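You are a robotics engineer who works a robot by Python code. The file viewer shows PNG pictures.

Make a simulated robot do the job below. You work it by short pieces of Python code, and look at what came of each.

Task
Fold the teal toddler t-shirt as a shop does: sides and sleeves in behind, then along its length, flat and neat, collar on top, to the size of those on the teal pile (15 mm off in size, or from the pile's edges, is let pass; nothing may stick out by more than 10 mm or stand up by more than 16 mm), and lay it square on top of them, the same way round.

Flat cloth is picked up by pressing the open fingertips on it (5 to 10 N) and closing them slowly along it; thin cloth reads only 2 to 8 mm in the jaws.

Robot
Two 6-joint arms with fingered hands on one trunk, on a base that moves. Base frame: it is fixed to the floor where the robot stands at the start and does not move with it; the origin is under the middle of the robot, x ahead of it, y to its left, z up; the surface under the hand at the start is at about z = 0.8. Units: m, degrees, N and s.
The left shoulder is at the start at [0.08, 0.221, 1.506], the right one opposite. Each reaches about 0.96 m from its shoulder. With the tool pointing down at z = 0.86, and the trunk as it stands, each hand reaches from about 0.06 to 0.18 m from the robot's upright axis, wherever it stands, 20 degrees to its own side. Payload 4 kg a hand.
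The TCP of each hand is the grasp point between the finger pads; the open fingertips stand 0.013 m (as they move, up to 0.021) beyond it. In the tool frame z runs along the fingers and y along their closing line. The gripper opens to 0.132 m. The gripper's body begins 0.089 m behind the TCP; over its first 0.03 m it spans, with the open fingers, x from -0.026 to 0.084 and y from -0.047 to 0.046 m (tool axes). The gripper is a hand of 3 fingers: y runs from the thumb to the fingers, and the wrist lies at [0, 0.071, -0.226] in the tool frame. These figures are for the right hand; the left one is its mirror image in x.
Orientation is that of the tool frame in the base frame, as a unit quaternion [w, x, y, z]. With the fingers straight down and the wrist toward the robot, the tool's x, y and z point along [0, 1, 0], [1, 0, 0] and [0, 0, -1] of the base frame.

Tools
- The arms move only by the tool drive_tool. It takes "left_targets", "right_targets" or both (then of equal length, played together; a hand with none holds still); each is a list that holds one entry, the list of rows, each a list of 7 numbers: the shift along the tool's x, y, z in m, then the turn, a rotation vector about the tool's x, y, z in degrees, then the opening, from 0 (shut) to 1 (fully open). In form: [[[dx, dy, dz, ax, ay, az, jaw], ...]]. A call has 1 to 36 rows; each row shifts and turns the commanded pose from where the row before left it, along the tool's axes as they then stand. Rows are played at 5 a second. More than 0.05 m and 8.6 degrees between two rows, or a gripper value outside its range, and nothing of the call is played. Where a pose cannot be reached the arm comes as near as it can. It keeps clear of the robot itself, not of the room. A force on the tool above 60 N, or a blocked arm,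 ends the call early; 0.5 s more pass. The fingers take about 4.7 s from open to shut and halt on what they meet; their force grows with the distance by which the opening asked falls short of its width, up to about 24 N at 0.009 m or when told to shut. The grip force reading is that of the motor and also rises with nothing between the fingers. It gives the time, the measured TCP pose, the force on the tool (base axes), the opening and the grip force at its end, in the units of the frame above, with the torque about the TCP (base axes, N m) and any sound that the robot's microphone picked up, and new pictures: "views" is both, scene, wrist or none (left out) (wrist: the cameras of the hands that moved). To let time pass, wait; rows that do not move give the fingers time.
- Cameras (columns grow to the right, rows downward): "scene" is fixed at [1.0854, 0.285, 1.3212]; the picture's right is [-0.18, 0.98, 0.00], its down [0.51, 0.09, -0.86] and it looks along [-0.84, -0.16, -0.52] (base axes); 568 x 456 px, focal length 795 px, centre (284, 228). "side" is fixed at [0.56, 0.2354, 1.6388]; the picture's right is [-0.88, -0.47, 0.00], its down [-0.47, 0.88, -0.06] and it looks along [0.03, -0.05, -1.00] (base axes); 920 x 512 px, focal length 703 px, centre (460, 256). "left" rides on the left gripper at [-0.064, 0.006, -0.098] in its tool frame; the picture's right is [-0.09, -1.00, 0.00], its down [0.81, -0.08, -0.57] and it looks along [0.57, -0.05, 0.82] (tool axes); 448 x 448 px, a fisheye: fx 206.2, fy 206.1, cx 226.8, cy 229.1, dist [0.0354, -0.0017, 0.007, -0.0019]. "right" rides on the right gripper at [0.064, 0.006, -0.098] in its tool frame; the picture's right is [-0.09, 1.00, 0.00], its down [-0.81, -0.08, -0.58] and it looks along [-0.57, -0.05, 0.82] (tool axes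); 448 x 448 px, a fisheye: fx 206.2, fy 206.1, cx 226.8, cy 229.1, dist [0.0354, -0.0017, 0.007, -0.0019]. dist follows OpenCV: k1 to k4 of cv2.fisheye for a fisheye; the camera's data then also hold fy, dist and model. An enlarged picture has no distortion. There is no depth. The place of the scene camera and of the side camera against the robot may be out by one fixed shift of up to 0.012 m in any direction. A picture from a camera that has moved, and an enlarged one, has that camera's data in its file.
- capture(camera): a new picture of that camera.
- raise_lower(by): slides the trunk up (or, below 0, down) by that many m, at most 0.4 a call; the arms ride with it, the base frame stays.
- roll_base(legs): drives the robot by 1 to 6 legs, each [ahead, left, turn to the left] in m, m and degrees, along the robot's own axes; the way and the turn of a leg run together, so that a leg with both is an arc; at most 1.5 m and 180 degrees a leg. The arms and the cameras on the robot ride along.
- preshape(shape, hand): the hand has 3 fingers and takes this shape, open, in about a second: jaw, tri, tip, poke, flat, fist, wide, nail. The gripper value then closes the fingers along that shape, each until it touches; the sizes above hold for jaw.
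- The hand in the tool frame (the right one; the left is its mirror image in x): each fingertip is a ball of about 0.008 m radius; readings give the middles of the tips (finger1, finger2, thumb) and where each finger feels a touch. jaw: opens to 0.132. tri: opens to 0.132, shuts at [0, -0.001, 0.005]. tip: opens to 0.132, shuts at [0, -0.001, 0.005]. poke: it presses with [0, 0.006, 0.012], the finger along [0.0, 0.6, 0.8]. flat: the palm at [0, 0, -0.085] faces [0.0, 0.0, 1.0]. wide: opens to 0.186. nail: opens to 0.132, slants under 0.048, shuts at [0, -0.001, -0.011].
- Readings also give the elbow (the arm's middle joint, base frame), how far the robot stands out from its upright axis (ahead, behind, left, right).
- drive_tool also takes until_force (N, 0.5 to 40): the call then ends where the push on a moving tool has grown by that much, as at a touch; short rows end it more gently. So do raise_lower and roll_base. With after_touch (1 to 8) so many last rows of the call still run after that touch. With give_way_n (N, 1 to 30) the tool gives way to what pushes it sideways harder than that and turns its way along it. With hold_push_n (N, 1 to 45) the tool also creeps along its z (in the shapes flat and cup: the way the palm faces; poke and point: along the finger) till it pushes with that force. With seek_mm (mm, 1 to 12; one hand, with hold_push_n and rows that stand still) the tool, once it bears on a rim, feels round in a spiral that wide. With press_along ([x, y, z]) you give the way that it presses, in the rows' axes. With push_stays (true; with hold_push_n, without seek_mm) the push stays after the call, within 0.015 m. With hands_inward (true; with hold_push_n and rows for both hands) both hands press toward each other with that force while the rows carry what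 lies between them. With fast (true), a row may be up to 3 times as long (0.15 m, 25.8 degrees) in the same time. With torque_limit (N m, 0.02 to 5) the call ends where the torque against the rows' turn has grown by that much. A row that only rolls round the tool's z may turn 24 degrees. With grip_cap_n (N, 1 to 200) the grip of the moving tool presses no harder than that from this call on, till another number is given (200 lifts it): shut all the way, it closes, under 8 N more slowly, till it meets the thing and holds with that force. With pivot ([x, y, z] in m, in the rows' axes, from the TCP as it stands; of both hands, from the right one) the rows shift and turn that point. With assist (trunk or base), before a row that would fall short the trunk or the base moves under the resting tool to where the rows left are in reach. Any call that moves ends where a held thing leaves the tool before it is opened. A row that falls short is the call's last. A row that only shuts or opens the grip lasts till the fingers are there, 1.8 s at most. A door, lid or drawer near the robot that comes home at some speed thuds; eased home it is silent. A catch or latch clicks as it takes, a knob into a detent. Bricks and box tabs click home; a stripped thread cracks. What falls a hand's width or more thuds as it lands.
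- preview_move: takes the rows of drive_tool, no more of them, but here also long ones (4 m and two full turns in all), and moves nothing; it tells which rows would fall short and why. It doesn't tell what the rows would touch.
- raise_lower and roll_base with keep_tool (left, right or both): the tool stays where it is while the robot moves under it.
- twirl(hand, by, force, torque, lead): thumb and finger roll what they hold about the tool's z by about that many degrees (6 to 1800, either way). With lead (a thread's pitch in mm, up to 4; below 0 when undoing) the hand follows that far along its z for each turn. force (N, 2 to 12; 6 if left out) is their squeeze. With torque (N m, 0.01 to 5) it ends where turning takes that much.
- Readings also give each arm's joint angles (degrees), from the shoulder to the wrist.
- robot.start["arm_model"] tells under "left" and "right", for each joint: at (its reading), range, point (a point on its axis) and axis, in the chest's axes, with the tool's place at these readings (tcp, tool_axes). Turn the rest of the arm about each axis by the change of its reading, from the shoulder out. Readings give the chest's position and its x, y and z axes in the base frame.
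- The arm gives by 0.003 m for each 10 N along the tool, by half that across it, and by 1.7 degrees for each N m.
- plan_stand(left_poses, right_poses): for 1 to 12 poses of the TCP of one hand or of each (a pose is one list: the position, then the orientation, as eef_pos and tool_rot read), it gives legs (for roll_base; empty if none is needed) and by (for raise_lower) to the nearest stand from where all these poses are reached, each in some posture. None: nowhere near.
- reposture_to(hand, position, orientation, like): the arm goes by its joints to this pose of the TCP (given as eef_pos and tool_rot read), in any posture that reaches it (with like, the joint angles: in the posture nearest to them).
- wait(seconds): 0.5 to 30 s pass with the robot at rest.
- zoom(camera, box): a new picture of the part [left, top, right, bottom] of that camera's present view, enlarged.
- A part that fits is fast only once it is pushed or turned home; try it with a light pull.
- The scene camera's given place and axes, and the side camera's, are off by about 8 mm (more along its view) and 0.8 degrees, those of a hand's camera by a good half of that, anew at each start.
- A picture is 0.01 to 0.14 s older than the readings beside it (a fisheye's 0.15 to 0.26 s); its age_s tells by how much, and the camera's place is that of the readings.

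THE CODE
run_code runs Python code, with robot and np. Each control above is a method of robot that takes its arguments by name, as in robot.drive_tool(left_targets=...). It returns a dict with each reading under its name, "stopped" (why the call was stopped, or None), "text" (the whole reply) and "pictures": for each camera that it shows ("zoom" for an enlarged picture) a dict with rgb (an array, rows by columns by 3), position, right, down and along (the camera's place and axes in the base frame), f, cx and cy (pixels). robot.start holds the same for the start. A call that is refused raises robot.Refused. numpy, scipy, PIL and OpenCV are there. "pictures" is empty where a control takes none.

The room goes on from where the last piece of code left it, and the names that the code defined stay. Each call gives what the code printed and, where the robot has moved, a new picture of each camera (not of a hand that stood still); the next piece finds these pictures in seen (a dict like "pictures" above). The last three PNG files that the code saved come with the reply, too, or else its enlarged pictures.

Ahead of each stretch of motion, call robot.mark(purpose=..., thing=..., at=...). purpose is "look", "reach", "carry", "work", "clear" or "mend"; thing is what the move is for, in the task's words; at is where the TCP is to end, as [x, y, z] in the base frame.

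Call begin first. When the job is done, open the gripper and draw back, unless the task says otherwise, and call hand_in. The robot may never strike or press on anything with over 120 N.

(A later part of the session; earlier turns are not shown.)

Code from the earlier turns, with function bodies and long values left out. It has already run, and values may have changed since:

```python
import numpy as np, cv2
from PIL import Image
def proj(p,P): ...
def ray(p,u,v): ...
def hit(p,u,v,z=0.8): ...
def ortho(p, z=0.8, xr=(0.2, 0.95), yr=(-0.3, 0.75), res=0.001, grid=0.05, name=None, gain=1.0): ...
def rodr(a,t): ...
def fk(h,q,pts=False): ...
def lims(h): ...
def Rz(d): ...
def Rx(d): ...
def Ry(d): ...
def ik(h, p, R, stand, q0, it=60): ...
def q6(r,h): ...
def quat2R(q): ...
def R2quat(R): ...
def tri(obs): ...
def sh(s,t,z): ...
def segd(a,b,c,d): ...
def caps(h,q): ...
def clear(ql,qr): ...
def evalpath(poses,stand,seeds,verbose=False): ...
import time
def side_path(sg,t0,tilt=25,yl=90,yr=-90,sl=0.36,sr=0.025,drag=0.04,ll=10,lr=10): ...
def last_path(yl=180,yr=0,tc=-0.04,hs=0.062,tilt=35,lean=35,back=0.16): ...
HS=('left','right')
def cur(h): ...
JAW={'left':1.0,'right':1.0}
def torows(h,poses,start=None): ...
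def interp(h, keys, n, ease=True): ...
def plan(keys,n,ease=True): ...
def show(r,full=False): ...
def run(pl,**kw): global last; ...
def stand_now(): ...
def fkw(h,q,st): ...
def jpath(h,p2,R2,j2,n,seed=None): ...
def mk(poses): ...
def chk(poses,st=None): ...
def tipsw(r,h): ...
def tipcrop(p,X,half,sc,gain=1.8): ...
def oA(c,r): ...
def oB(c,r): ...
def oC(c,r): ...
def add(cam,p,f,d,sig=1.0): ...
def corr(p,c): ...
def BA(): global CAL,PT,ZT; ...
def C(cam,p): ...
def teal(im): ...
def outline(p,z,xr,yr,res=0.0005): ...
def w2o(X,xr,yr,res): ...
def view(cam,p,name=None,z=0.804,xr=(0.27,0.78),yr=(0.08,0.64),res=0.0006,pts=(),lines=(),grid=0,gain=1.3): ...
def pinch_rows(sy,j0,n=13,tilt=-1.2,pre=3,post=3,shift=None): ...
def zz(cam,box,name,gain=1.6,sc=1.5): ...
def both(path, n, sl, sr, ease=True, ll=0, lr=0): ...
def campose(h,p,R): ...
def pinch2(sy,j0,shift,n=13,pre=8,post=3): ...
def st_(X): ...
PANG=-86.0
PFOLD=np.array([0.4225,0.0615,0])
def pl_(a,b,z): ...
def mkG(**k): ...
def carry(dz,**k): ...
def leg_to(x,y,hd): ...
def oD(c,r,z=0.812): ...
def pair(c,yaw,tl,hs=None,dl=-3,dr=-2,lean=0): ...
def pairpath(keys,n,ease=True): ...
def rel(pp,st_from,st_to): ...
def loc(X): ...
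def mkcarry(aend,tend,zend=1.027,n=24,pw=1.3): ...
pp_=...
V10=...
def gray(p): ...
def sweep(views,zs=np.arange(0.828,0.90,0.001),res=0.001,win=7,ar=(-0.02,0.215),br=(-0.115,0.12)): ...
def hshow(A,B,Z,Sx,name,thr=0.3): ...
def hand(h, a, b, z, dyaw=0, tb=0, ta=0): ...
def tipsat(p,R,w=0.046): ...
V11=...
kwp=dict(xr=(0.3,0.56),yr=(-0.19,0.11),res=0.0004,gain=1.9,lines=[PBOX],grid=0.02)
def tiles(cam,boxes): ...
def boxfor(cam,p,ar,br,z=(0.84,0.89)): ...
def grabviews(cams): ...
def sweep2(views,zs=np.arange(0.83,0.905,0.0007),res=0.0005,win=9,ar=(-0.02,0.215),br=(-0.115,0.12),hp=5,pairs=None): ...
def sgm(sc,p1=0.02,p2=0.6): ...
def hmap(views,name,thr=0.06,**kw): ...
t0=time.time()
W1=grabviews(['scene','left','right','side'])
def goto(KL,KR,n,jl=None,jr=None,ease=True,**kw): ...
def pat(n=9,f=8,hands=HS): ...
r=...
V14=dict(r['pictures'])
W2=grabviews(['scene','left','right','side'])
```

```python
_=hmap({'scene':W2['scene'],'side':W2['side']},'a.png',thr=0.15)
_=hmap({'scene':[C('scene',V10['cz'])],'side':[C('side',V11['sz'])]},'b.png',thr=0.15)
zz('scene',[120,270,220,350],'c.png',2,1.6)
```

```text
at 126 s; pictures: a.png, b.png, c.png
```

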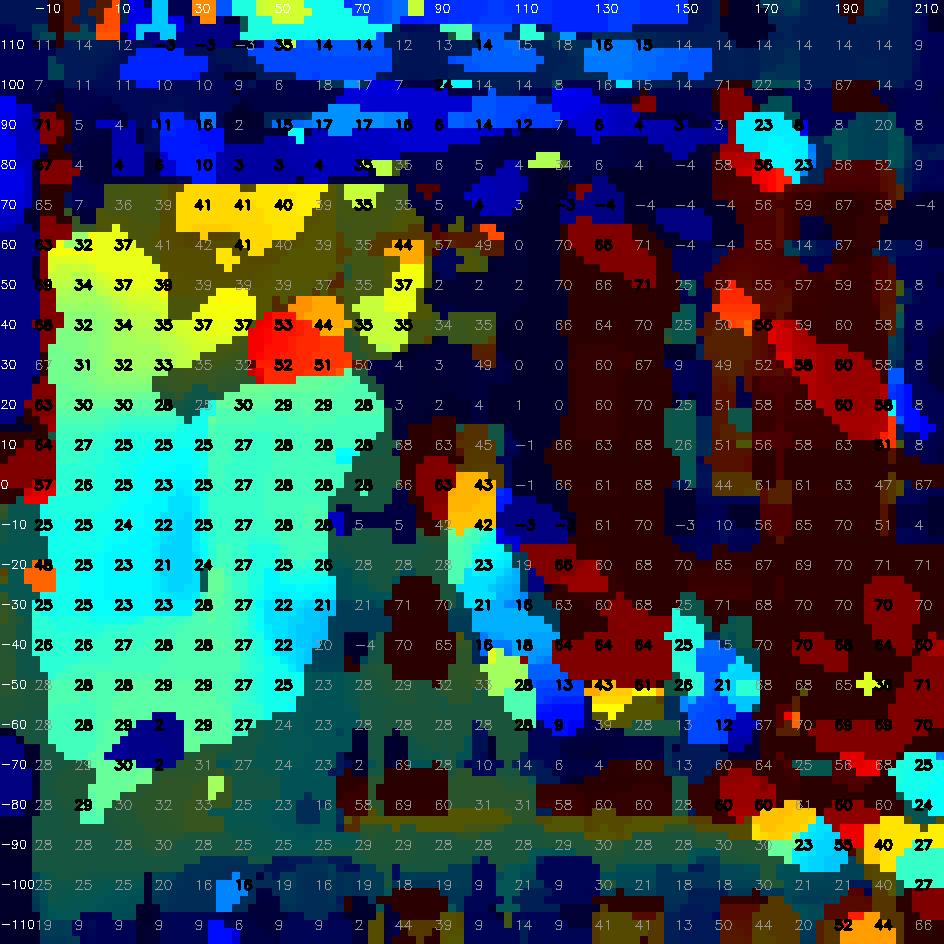

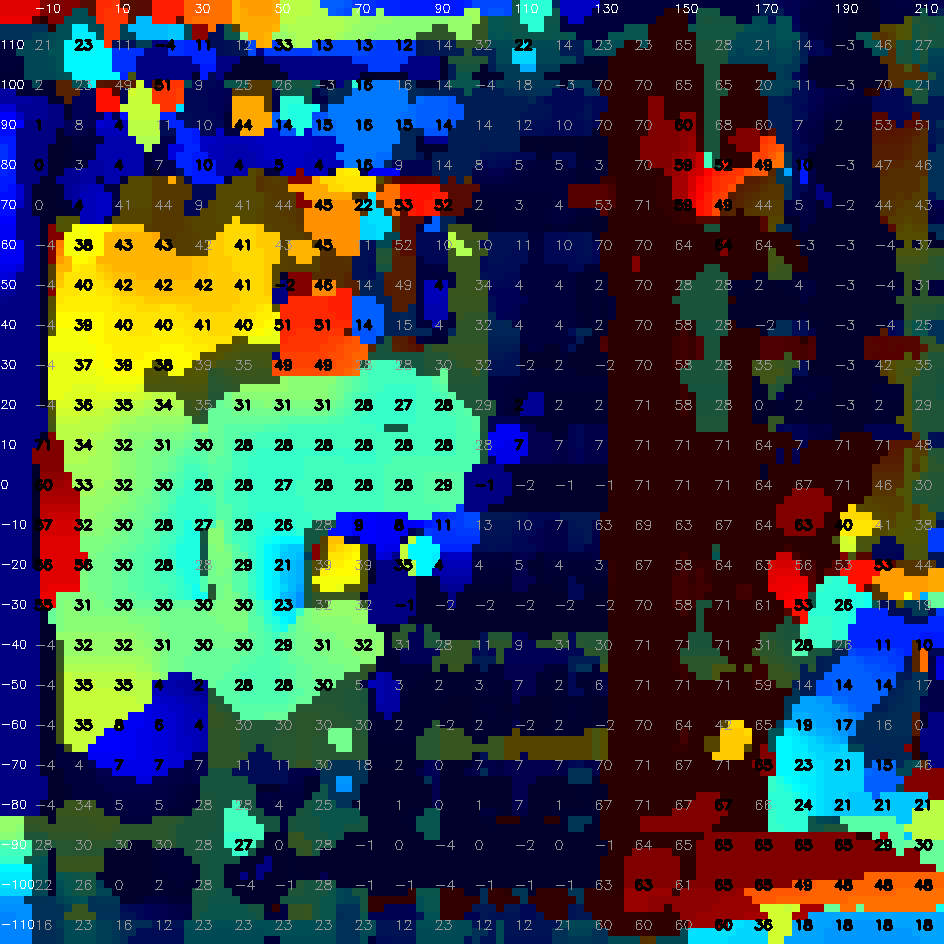

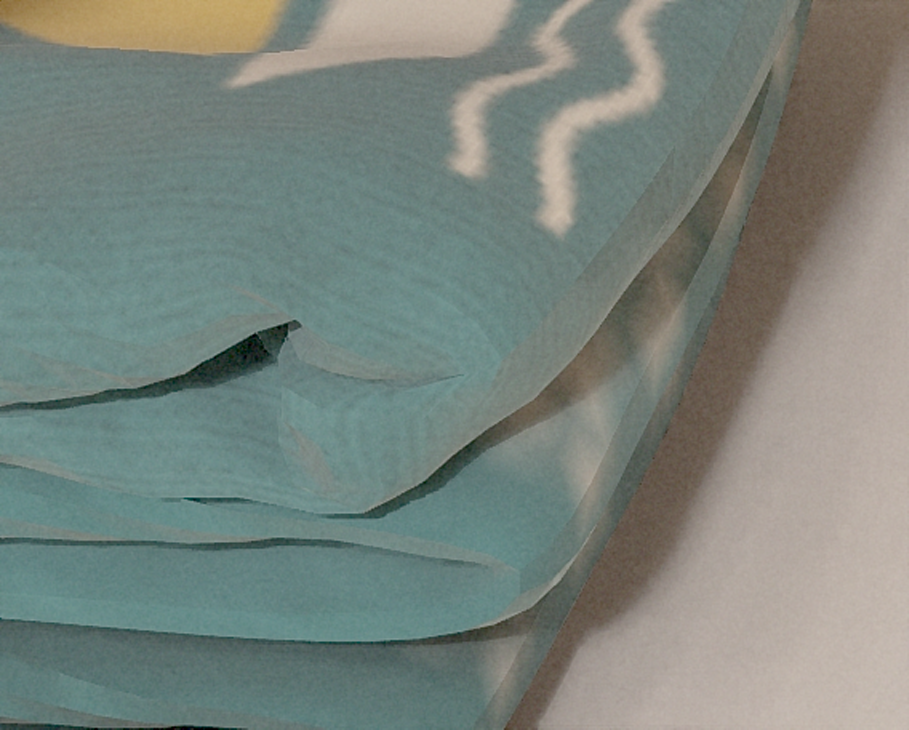

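```python
print(tipsat(*hand('left',0.143,0.0905,0.859,-8)),tipsat(*hand('right',0.135,-0.099,0.860,-9,2,2)))
robot.mark(purpose='mend',thing='folded teal toddler t-shirt, ease the far bulge in',at=[float(v) for v in pl_(0.143,0.0905,0.859)])
r=goto([hand('left',0.135,0.108,0.90,-5),hand('left',0.143,0.122,0.872,-8),hand('left',0.143,0.118,0.859,-8)],[hand('right',0.13,-0.11,0.90,-5,3,3),hand('right',0.135,-0.123,0.872,-9,4,3),hand('right',0.135,-0.118,0.860,-9,3,2)],10,views='none')
r=goto([hand('left',0.143,0.0905,0.859,-8)],[hand('right',0.135,-0.099,0.860,-9,2,2)],7,views='both',until_force=4); show(r)
for h in HS: print(h,[pp_(X) for X in tipsw(r,h)])
zz('scene',[0,180,260,400],'a.png',2,1.8)
```

```text
[array([0.1106, 0.0829, 0.854 ]), array([0.114 , 0.1067, 0.854 ]), array([0.1737, 0.0862, 0.855 ])] [array([ 0.1677, -0.0919,  0.8564]), array([ 0.1639, -0.1156,  0.8554]), array([ 0.1045, -0.094 ,  0.8551])]
left max step 0.015 m 1.6 deg min z 0.859
right max step 0.014 m 2.0 deg min z 0.860
left max step 0.005 m 0.1 deg min z 0.859
right max step 0.003 m 0.2 deg min z 0.860
t 130.0 stopped None
left [0.5226, -0.0749, 0.8583] F [0.7, 0.6, 0.4] w 0.0456 g 0.0 q [-44.4, 24.4, 0.0, 60.6, 38.1, -69.7, 106.7] tips [[-0.0127, 0.0309, 0.0052], [0.0125, 0.0313, 0.0058], [-0.0003, -0.0318, 0.0053]]
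right [0.3326, -0.0791, 0.8596] F [-0.8, 0.0, -0.2] w 0.0454 g 0.0 q [2.8, -37.4, 0.0, 122.0, 37.6, -73.4, 99.0] tips [[0.0115, 0.0305, 0.0051], [-0.0117, 0.0305, 0.0044], [-0.0005, -0.032, 0.0047]]
base [0.048, 0.0194, 15.1] chest [0.0481, 0.0201, 1.4781]
left [array([0.1142, 0.1071, 0.8532]), array([0.1103, 0.0822, 0.8525]), array([0.1746, 0.0864, 0.853 ])]
right [array([ 0.1661, -0.0928,  0.8557]), array([ 0.1624, -0.1157,  0.8556]), array([ 0.1025, -0.0948,  0.854 ])]
at 130 s; pictures: scene, right, left, side, a.png
```

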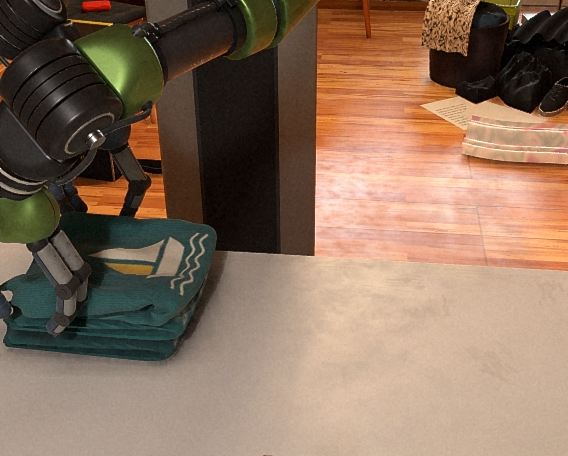

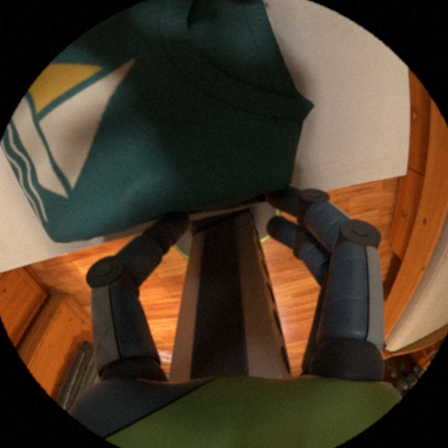

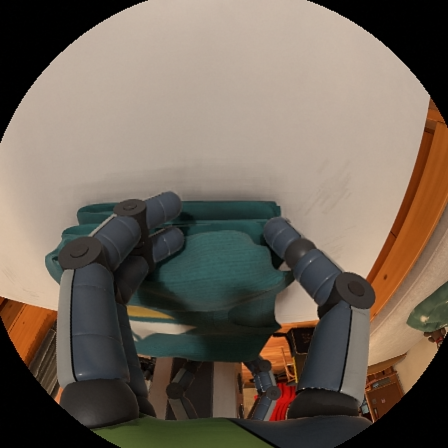

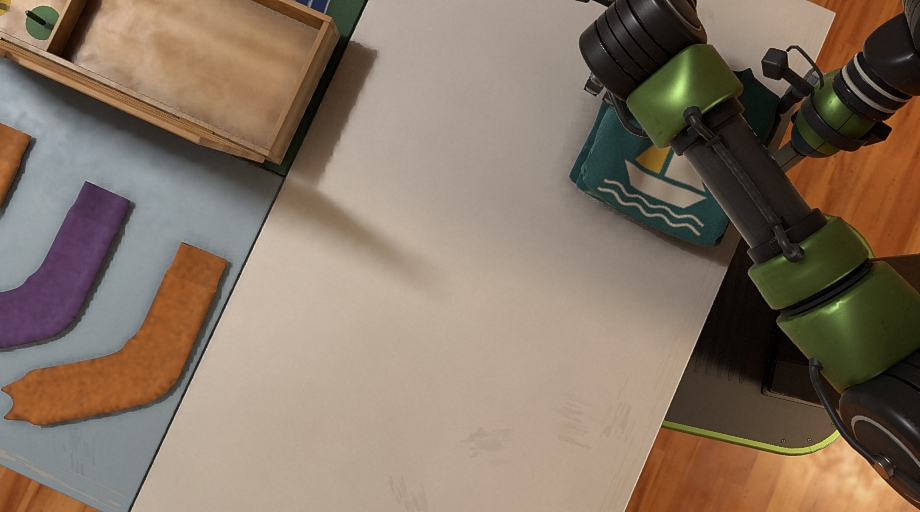

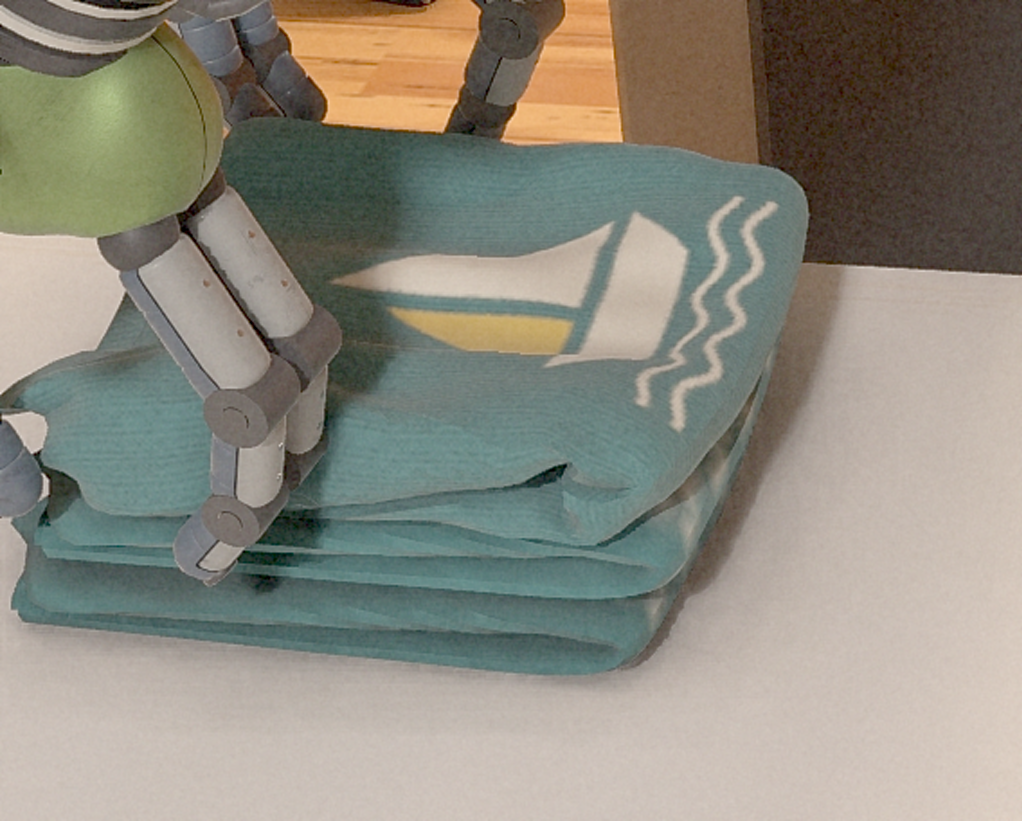

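```python
robot.mark(purpose='work',thing='folded teal toddler t-shirt, pat the far crease flat',at=[float(v) for v in pl_(0.071,0.057,0.862)])
r=goto([hand('left',0.141,0.11,0.868,-8),hand('left',0.115,0.095,0.905,-4),hand('left',0.073,0.059,0.90,-8),hand('left',0.071,0.057,0.873,-8)],[hand('right',0.135,-0.118,0.868,-9,3,2),hand('right',0.11,-0.122,0.905,-7,4,3),hand('right',0.06,-0.115,0.94,-4,4,3),hand('right',0.03,-0.11,0.955,0,4,3)],13,views='none')
r=pat(n=13,f=10,hands=('left',)); show(r)
print([pp_(X) for X in tipsw(r,'left')])
zz('scene',[0,180,260,400],'a.png',2,1.8)
```

```text
left max step 0.027 m 1.5 deg min z 0.859
right max step 0.026 m 1.3 deg min z 0.860
t 136.0 stopped None
left [0.4849, -0.0056, 0.8645] F [-1.0, 0.0, 10.9] w 0.0451 g 0.1 q [-39.2, 12.6, 0.0, 78.6, 38.0, -77.9, 106.2] tips [[-0.0127, 0.0309, 0.0052], [0.0125, 0.0313, 0.0058], [-0.0002, -0.0319, 0.0035]]
right [0.3143, 0.0239, 0.9552] F [0.0, -0.1, -0.8] w 0.0454 g 0.0 q [-33.5, -30.6, 0.0, 134.9, 23.6, -75.7, 133.1] tips [[0.0115, 0.0305, 0.0051], [-0.0117, 0.0305, 0.0044], [-0.0005, -0.032, 0.0047]]
base [0.048, 0.0194, 15.1] chest [0.047, 0.0202, 1.4782]
[array([0.0425, 0.0745, 0.8593]), array([0.0386, 0.0497, 0.8586]), array([0.1029, 0.0533, 0.8611])]
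at 136 s; pictures: scene, right, left, side, a.png
```

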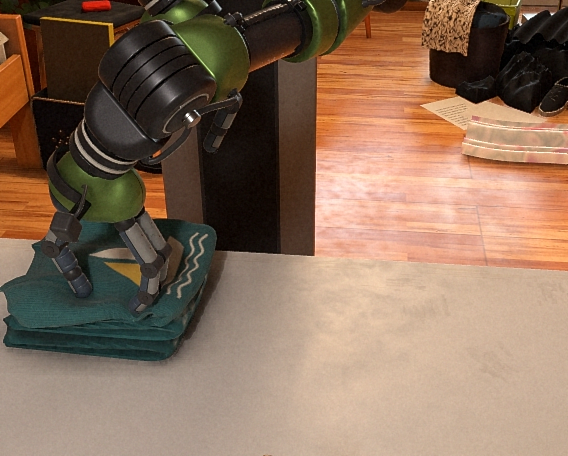

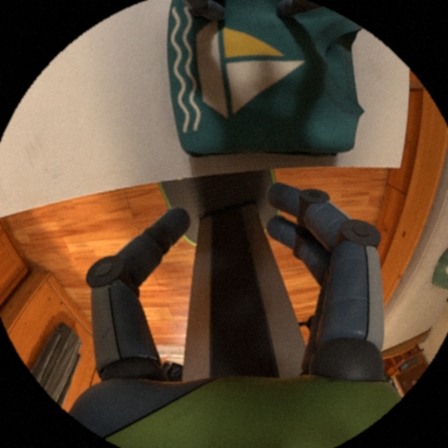

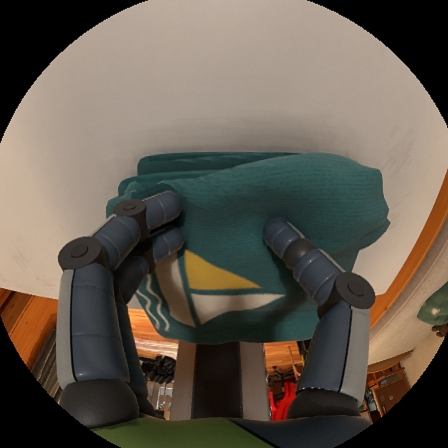

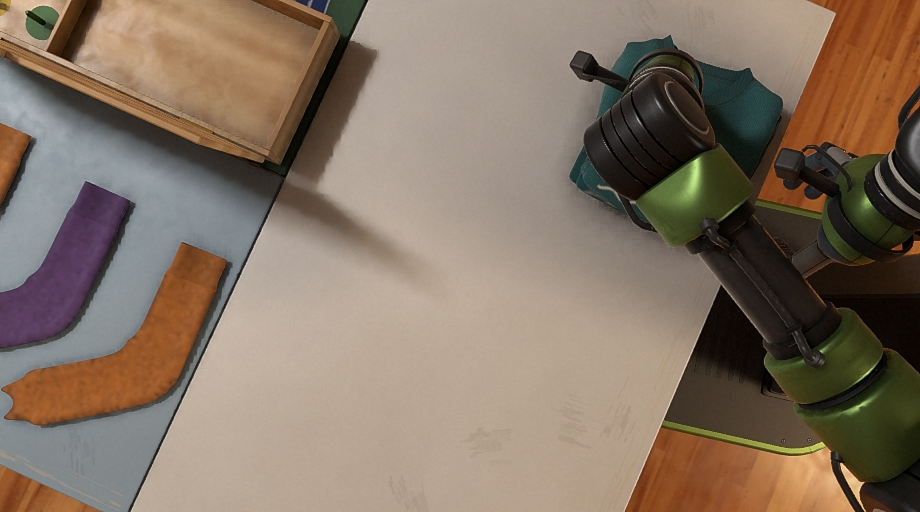

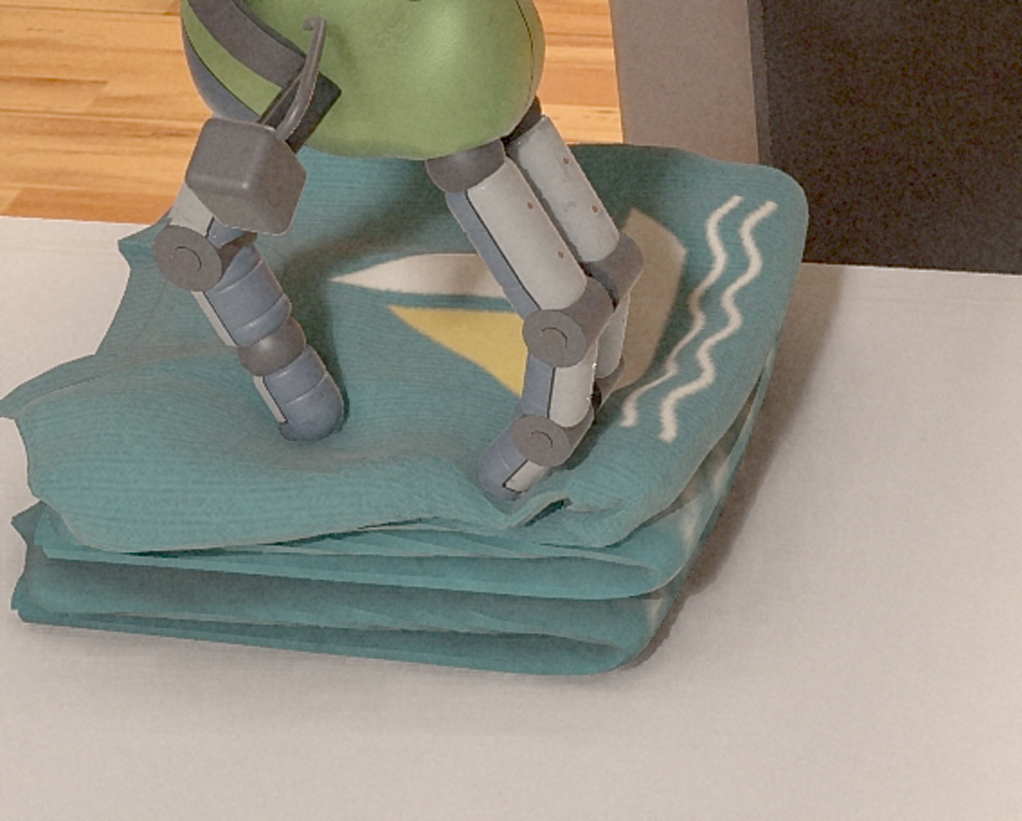

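```python
robot.mark(purpose='clear',thing='folded teal toddler t-shirt on the pile',at=[float(v) for v in pl_(-0.11,0.09,0.97)])
r=goto([hand('left',0.068,0.058,0.905,-8),hand('left',-0.01,0.075,0.95,-4),hand('left',-0.11,0.09,0.97,0)],None,11,views='both'); show(r); V15=dict(r['pictures'])
V15['cz']=zz('scene',[0,180,260,400],'a.png',2,1.8); V15['sz']=robot.zoom(camera='side',box=[540,0,820,280])['pictures']['zoom']
view('side',V15['sz'],'b.png',z=0.856,**kwp)
W3=grabviews(['scene','left','right','side']); H3=hmap(W3,'c.png')
```

```text
left max step 0.036 m 1.4 deg min z 0.871
t 139.5 stopped None
left [0.5043, 0.1778, 0.9656] F [0.2, 0.5, 0.7] w 0.0448 g 0.1 q [-15.9, 9.3, 0.0, 100.1, 40.8, -102.0, 106.2] tips [[-0.0127, 0.0309, 0.0052], [0.0125, 0.0313, 0.0058], [-0.0005, -0.0325, 0.0048]]
right [0.3148, 0.0243, 0.9551] F [-0.4, -0.1, -0.5] w 0.0454 g 0.1 q [-33.6, -30.6, 0.0, 134.9, 23.6, -75.6, 133.1] tips [[0.0115, 0.0305, 0.0051], [-0.0117, 0.0305, 0.0044], [-0.0005, -0.032, 0.0047]]
base [0.048, 0.0194, 15.1] chest [0.0481, 0.021, 1.4781]
at 139 s; pictures: scene, left, side, a.png, b.png, c.png
```

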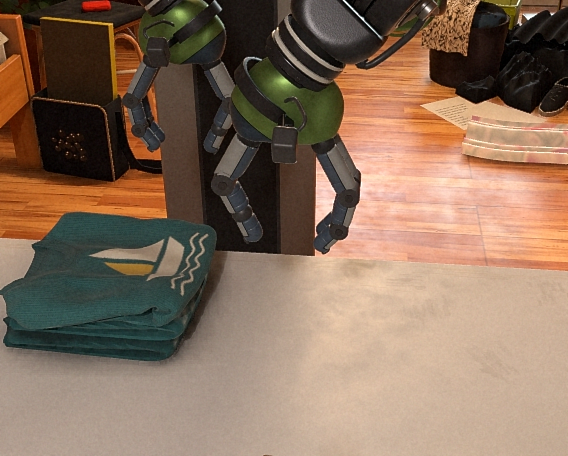

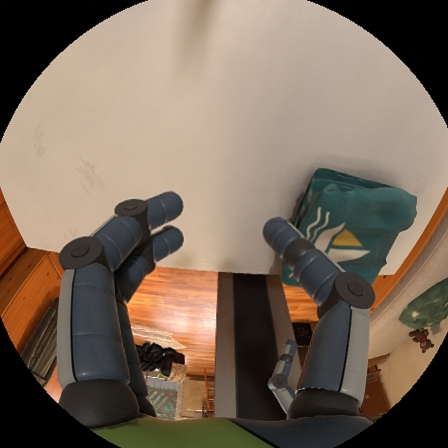

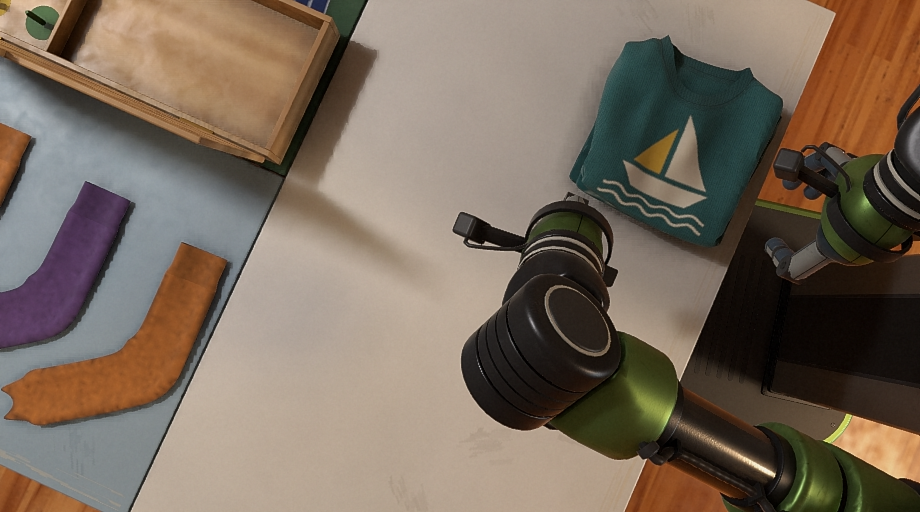

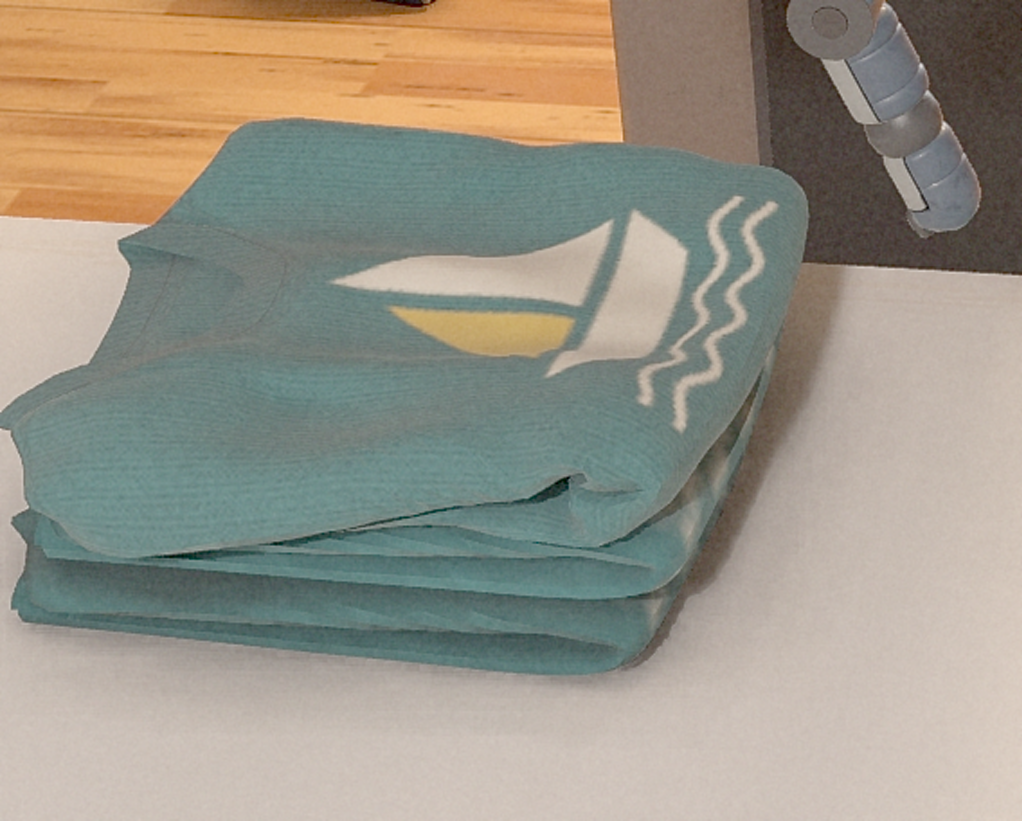

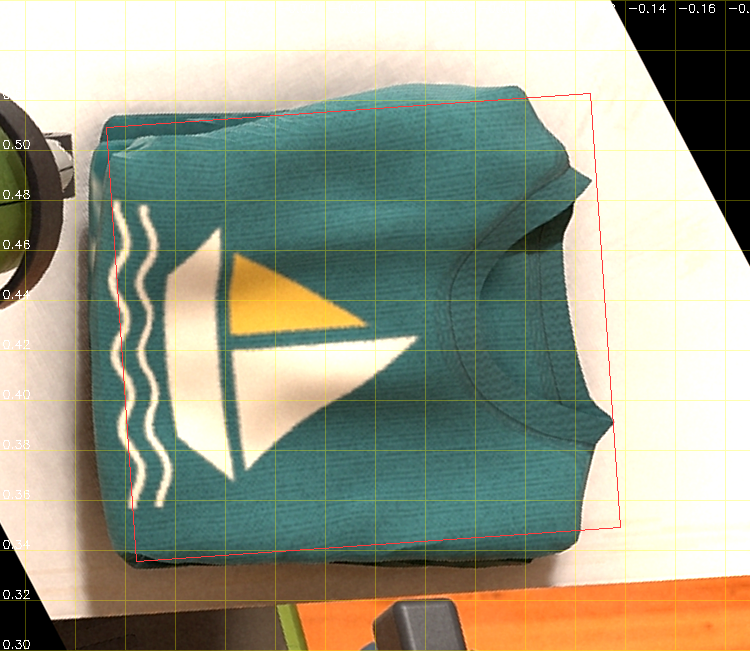

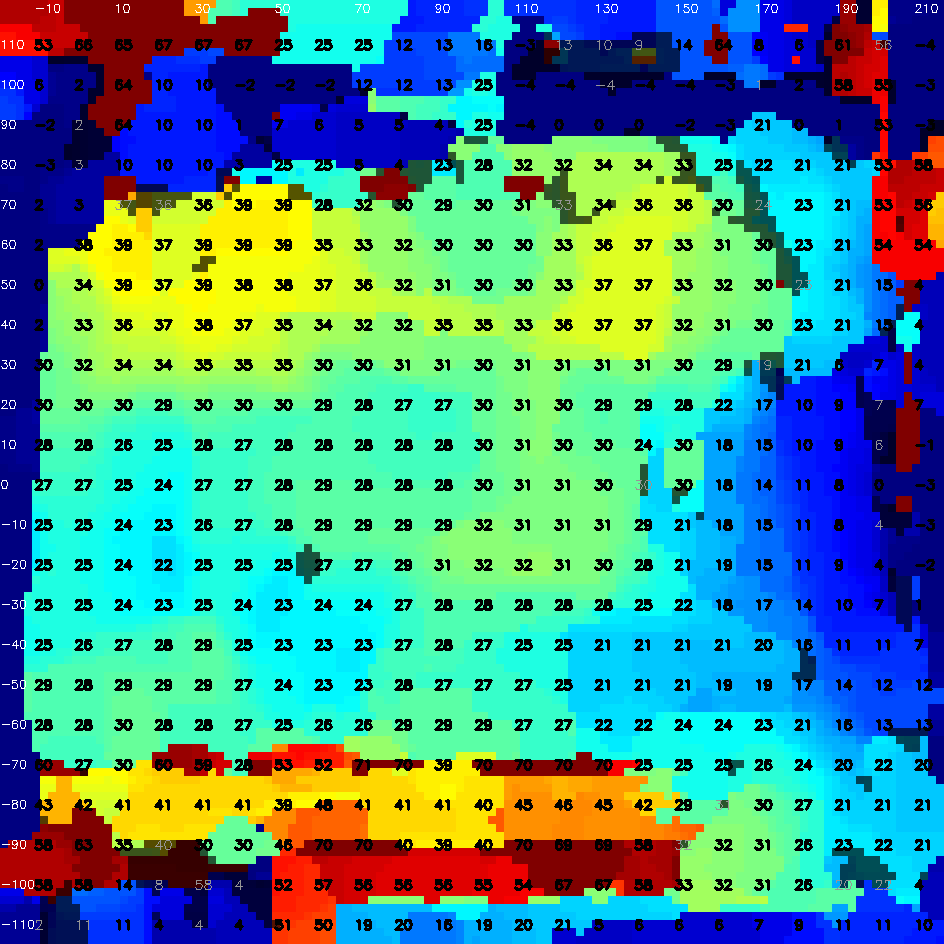

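```python
J5=0.03/0.132
LF=(0.123,0.082,0.860,-15); RF=(0.133,-0.088,0.860,-15,0,2)
print(tipsat(*hand('left',*LF),w=0.03),tipsat(*hand('right',*RF),w=0.03))
robot.mark(purpose='mend',thing='folded teal toddler t-shirt, tuck the shoulders in',at=[float(v) for v in pl_(*LF[:3])])
r=goto([hand('left',0.02,0.115,0.935,-7),hand('left',0.115,0.125,0.89,-15),hand('left',0.123,0.122,0.860,-15)],[hand('right',0.08,-0.12,0.93,-7,4,3),hand('right',0.128,-0.126,0.89,-15,4,4),hand('right',0.133,-0.122,0.860,-15,3,3)],12,jl=J5,jr=J5,views='none')
for h in HS: print(h,[pp_(X) for X in tipsw(r,h)])
r=goto([hand('left',*LF)],[hand('right',*RF)],10,views='both',until_force=4); show(r)
for h in HS: print(h,[pp_(X) for X in tipsw(r,h)])
zz('scene',[0,180,260,400],'a.png',2,1.8);zz('right',[0,0,448,300],'b.png',2.4,1.6)
```

```text
[array([0.0977, 0.0764, 0.855 ]), array([0.1039, 0.0995, 0.855 ]), array([0.1452, 0.076 , 0.856 ])] [array([ 0.1585, -0.0824,  0.8559]), array([ 0.1523, -0.1055,  0.8557]), array([ 0.1109, -0.082 ,  0.8552])]
left max step 0.040 m 2.5 deg min z 0.860
right max step 0.023 m 2.5 deg min z 0.860
left [array([0.1048, 0.1418, 0.856 ]), array([0.0986, 0.118 , 0.8546]), array([0.1476, 0.1181, 0.8563])]
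right [array([ 0.1591, -0.1157,  0.8572]), array([ 0.153 , -0.1386,  0.8545]), array([ 0.1109, -0.1148,  0.8551])]
left max step 0.005 m 0.0 deg min z 0.860
right max step 0.004 m 0.4 deg min z 0.860
t 145.6 stopped None
left [0.5125, -0.0547, 0.8605] F [1.4, 1.0, 1.7] w 0.0286 g 0.1 q [-42.5, 22.4, 0.0, 64.0, 39.5, -76.7, 100.2] tips [[-0.0124, 0.0232, 0.0047], [0.0122, 0.0231, 0.0061], [-0.0003, -0.0243, 0.0044]]
right [0.3434, -0.0771, 0.8597] F [-0.9, -0.7, 0.3] w 0.0291 g 0.1 q [2.5, -35.5, 0.0, 121.3, 36.5, -72.0, 106.1] tips [[0.0121, 0.0227, 0.0043], [-0.0117, 0.0227, 0.0053], [0.0005, -0.0241, 0.0037]]
base [0.048, 0.0194, 15.1] chest [0.048, 0.0201, 1.4781]
left [array([0.1031, 0.0997, 0.8557]), array([0.0967, 0.076 , 0.8543]), array([0.1457, 0.0756, 0.8562])]
right [array([ 0.1579, -0.0828,  0.8562]), array([ 0.1518, -0.1058,  0.8551]), array([ 0.1097, -0.0819,  0.8552])]
at 146 s; pictures: scene, right, left, side, a.png, b.png
```

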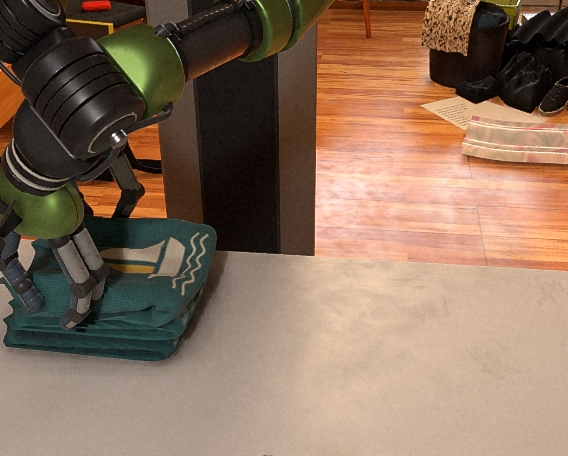

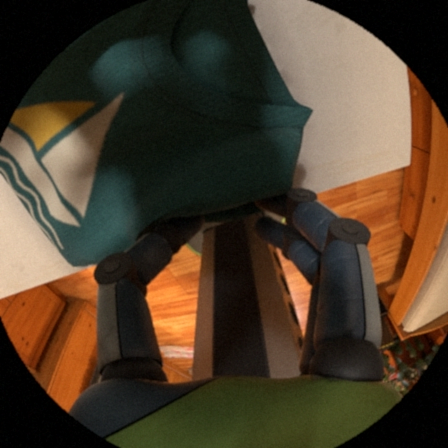

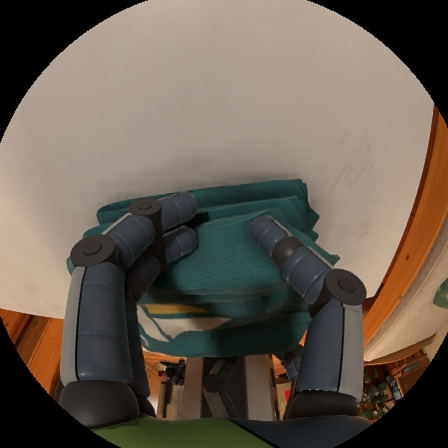

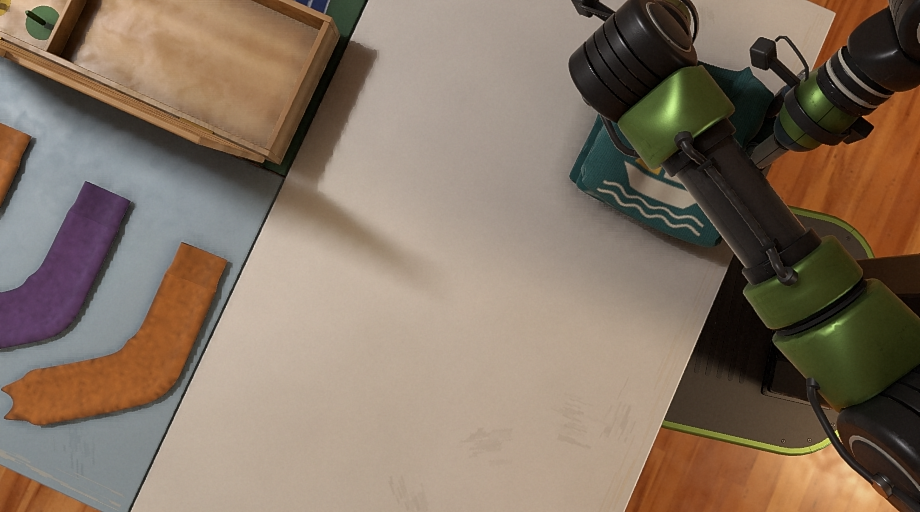

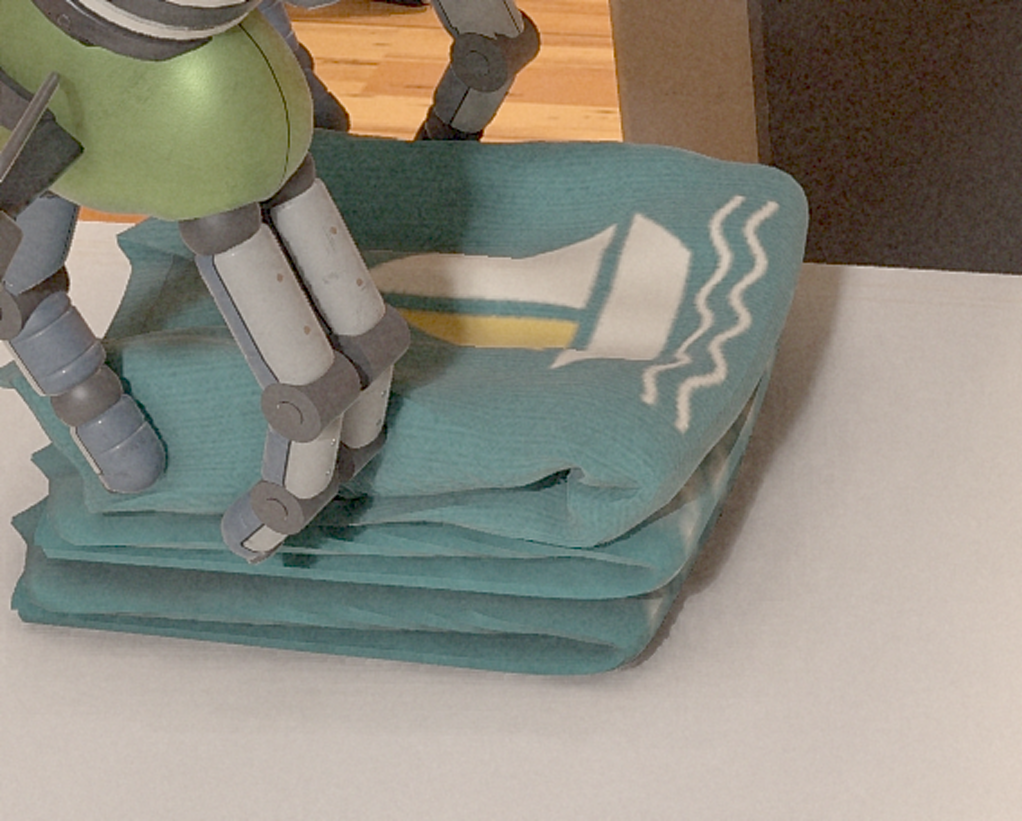

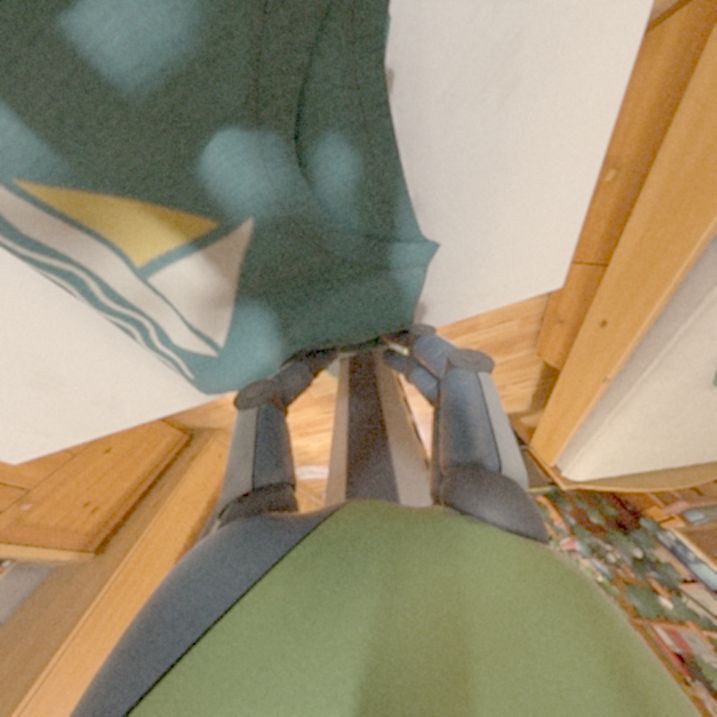

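```python
r=robot.wait(seconds=1.5); last=r
robot.mark(purpose='clear',thing='folded teal toddler t-shirt on the pile',at=[float(v) for v in pl_(-0.11,0.09,0.97)])
r=goto([hand('left',0.123,0.108,0.865,-15),hand('left',0.11,0.122,0.90,-12),hand('left',0.01,0.11,0.95,-5),hand('left',-0.11,0.09,0.97,0)],[hand('right',0.133,-0.114,0.864,-15,2,3),hand('right',0.125,-0.125,0.895,-12,4,3),hand('right',0.07,-0.12,0.935,-5,4,3),hand('right',0.03,-0.11,0.955,0,4,3)],16,views='both'); show(r); V16=dict(r['pictures'])
V16['cz']=zz('scene',[0,180,260,400],'a.png',2,1.8); V16['sz']=robot.zoom(camera='side',box=[540,0,820,280])['pictures']['zoom']
view('side',V16['sz'],'b.png',z=0.856,**kwp)
W4=grabviews(['scene','left','right','side']); H4=hmap(W4,'c.png')
```

```text
left max step 0.039 m 2.2 deg min z 0.861
right max step 0.024 m 2.2 deg min z 0.860
t 151.7 stopped None
left [0.5034, 0.178, 0.9705] F [0.1, 0.5, 0.4] w 0.0288 g 0.1 q [-15.9, 8.9, 0.0, 101.5, 40.7, -101.9, 106.9] tips [[-0.0124, 0.0232, 0.0047], [0.0122, 0.0231, 0.0061], [-0.0003, -0.0243, 0.0044]]
right [0.315, 0.0238, 0.9553] F [0.0, -0.2, -0.1] w 0.0302 g 0.1 q [-32.9, -30.8, 0.0, 135.0, 24.3, -75.6, 132.5] tips [[0.0121, 0.0227, 0.0043], [-0.0117, 0.0227, 0.0053], [0.0005, -0.0241, 0.0037]]
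base [0.048, 0.0194, 15.1] chest [0.0481, 0.021, 1.4781]
at 152 s; pictures: scene, right, left, side, a.png, b.png, c.png
```

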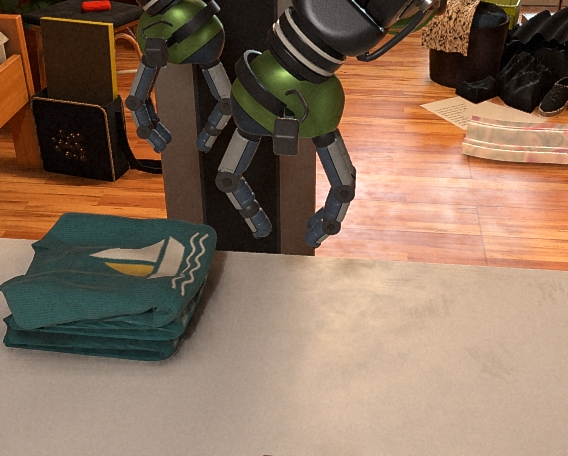

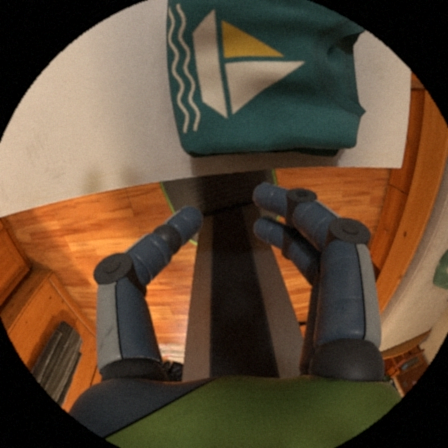

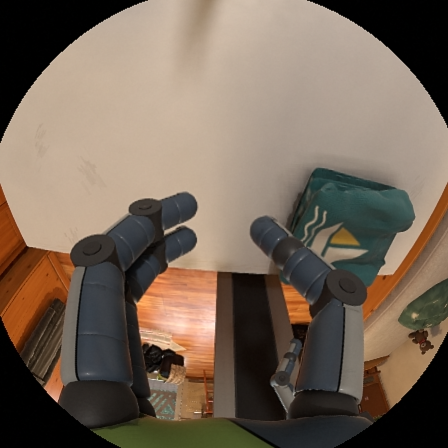

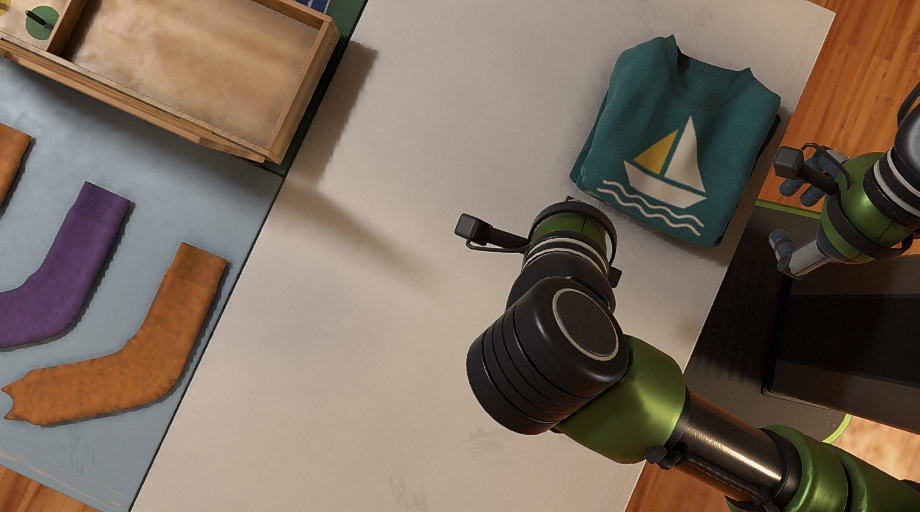

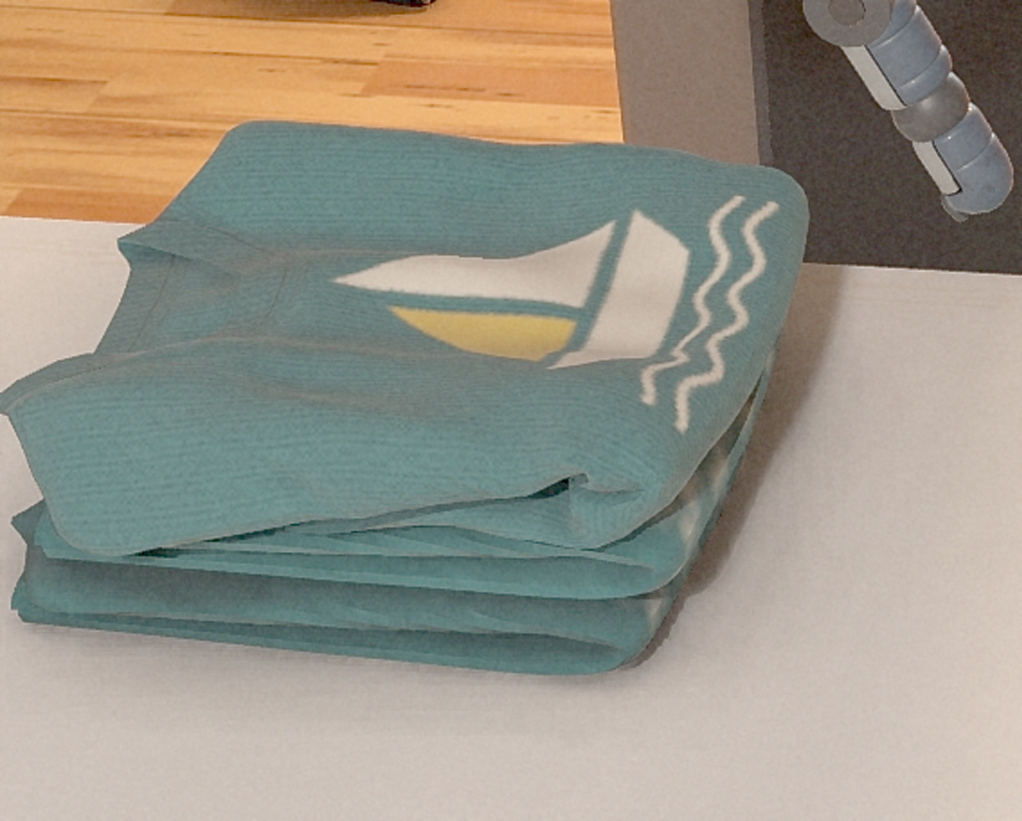

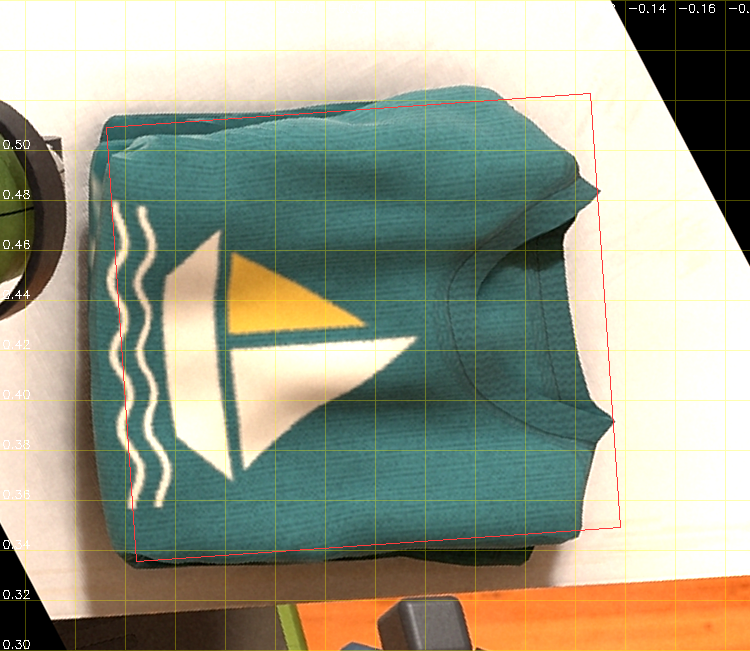

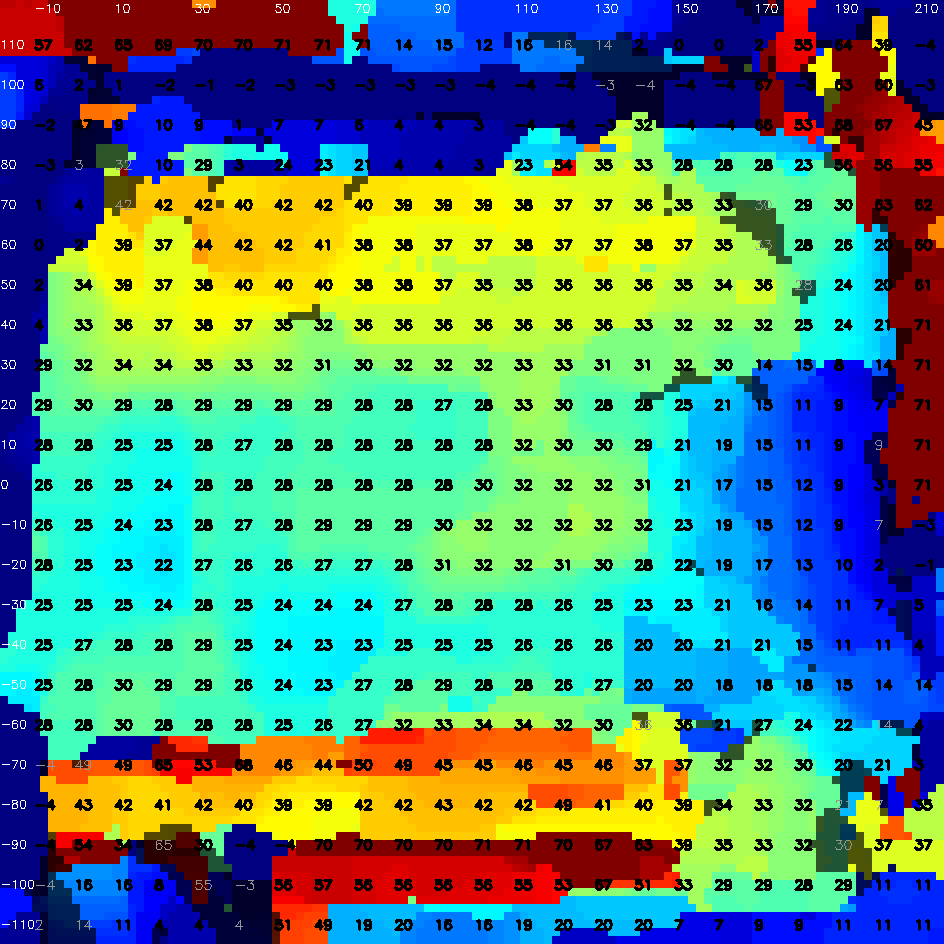

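```python
zz('scene',[0,180,260,400],'a.png',2,1.8)
view('side',robot.zoom(camera='side',box=[540,0,820,280])['pictures']['zoom'],'b.png',z=0.850,**kwp)
from PIL import Image
pr=robot.capture(camera='right')['pictures']['right']
Image.fromarray(pr['rgb']).resize((896,896)).save('c.png')
```

```text
at 152 s; pictures: a.png, b.png, c.png
```

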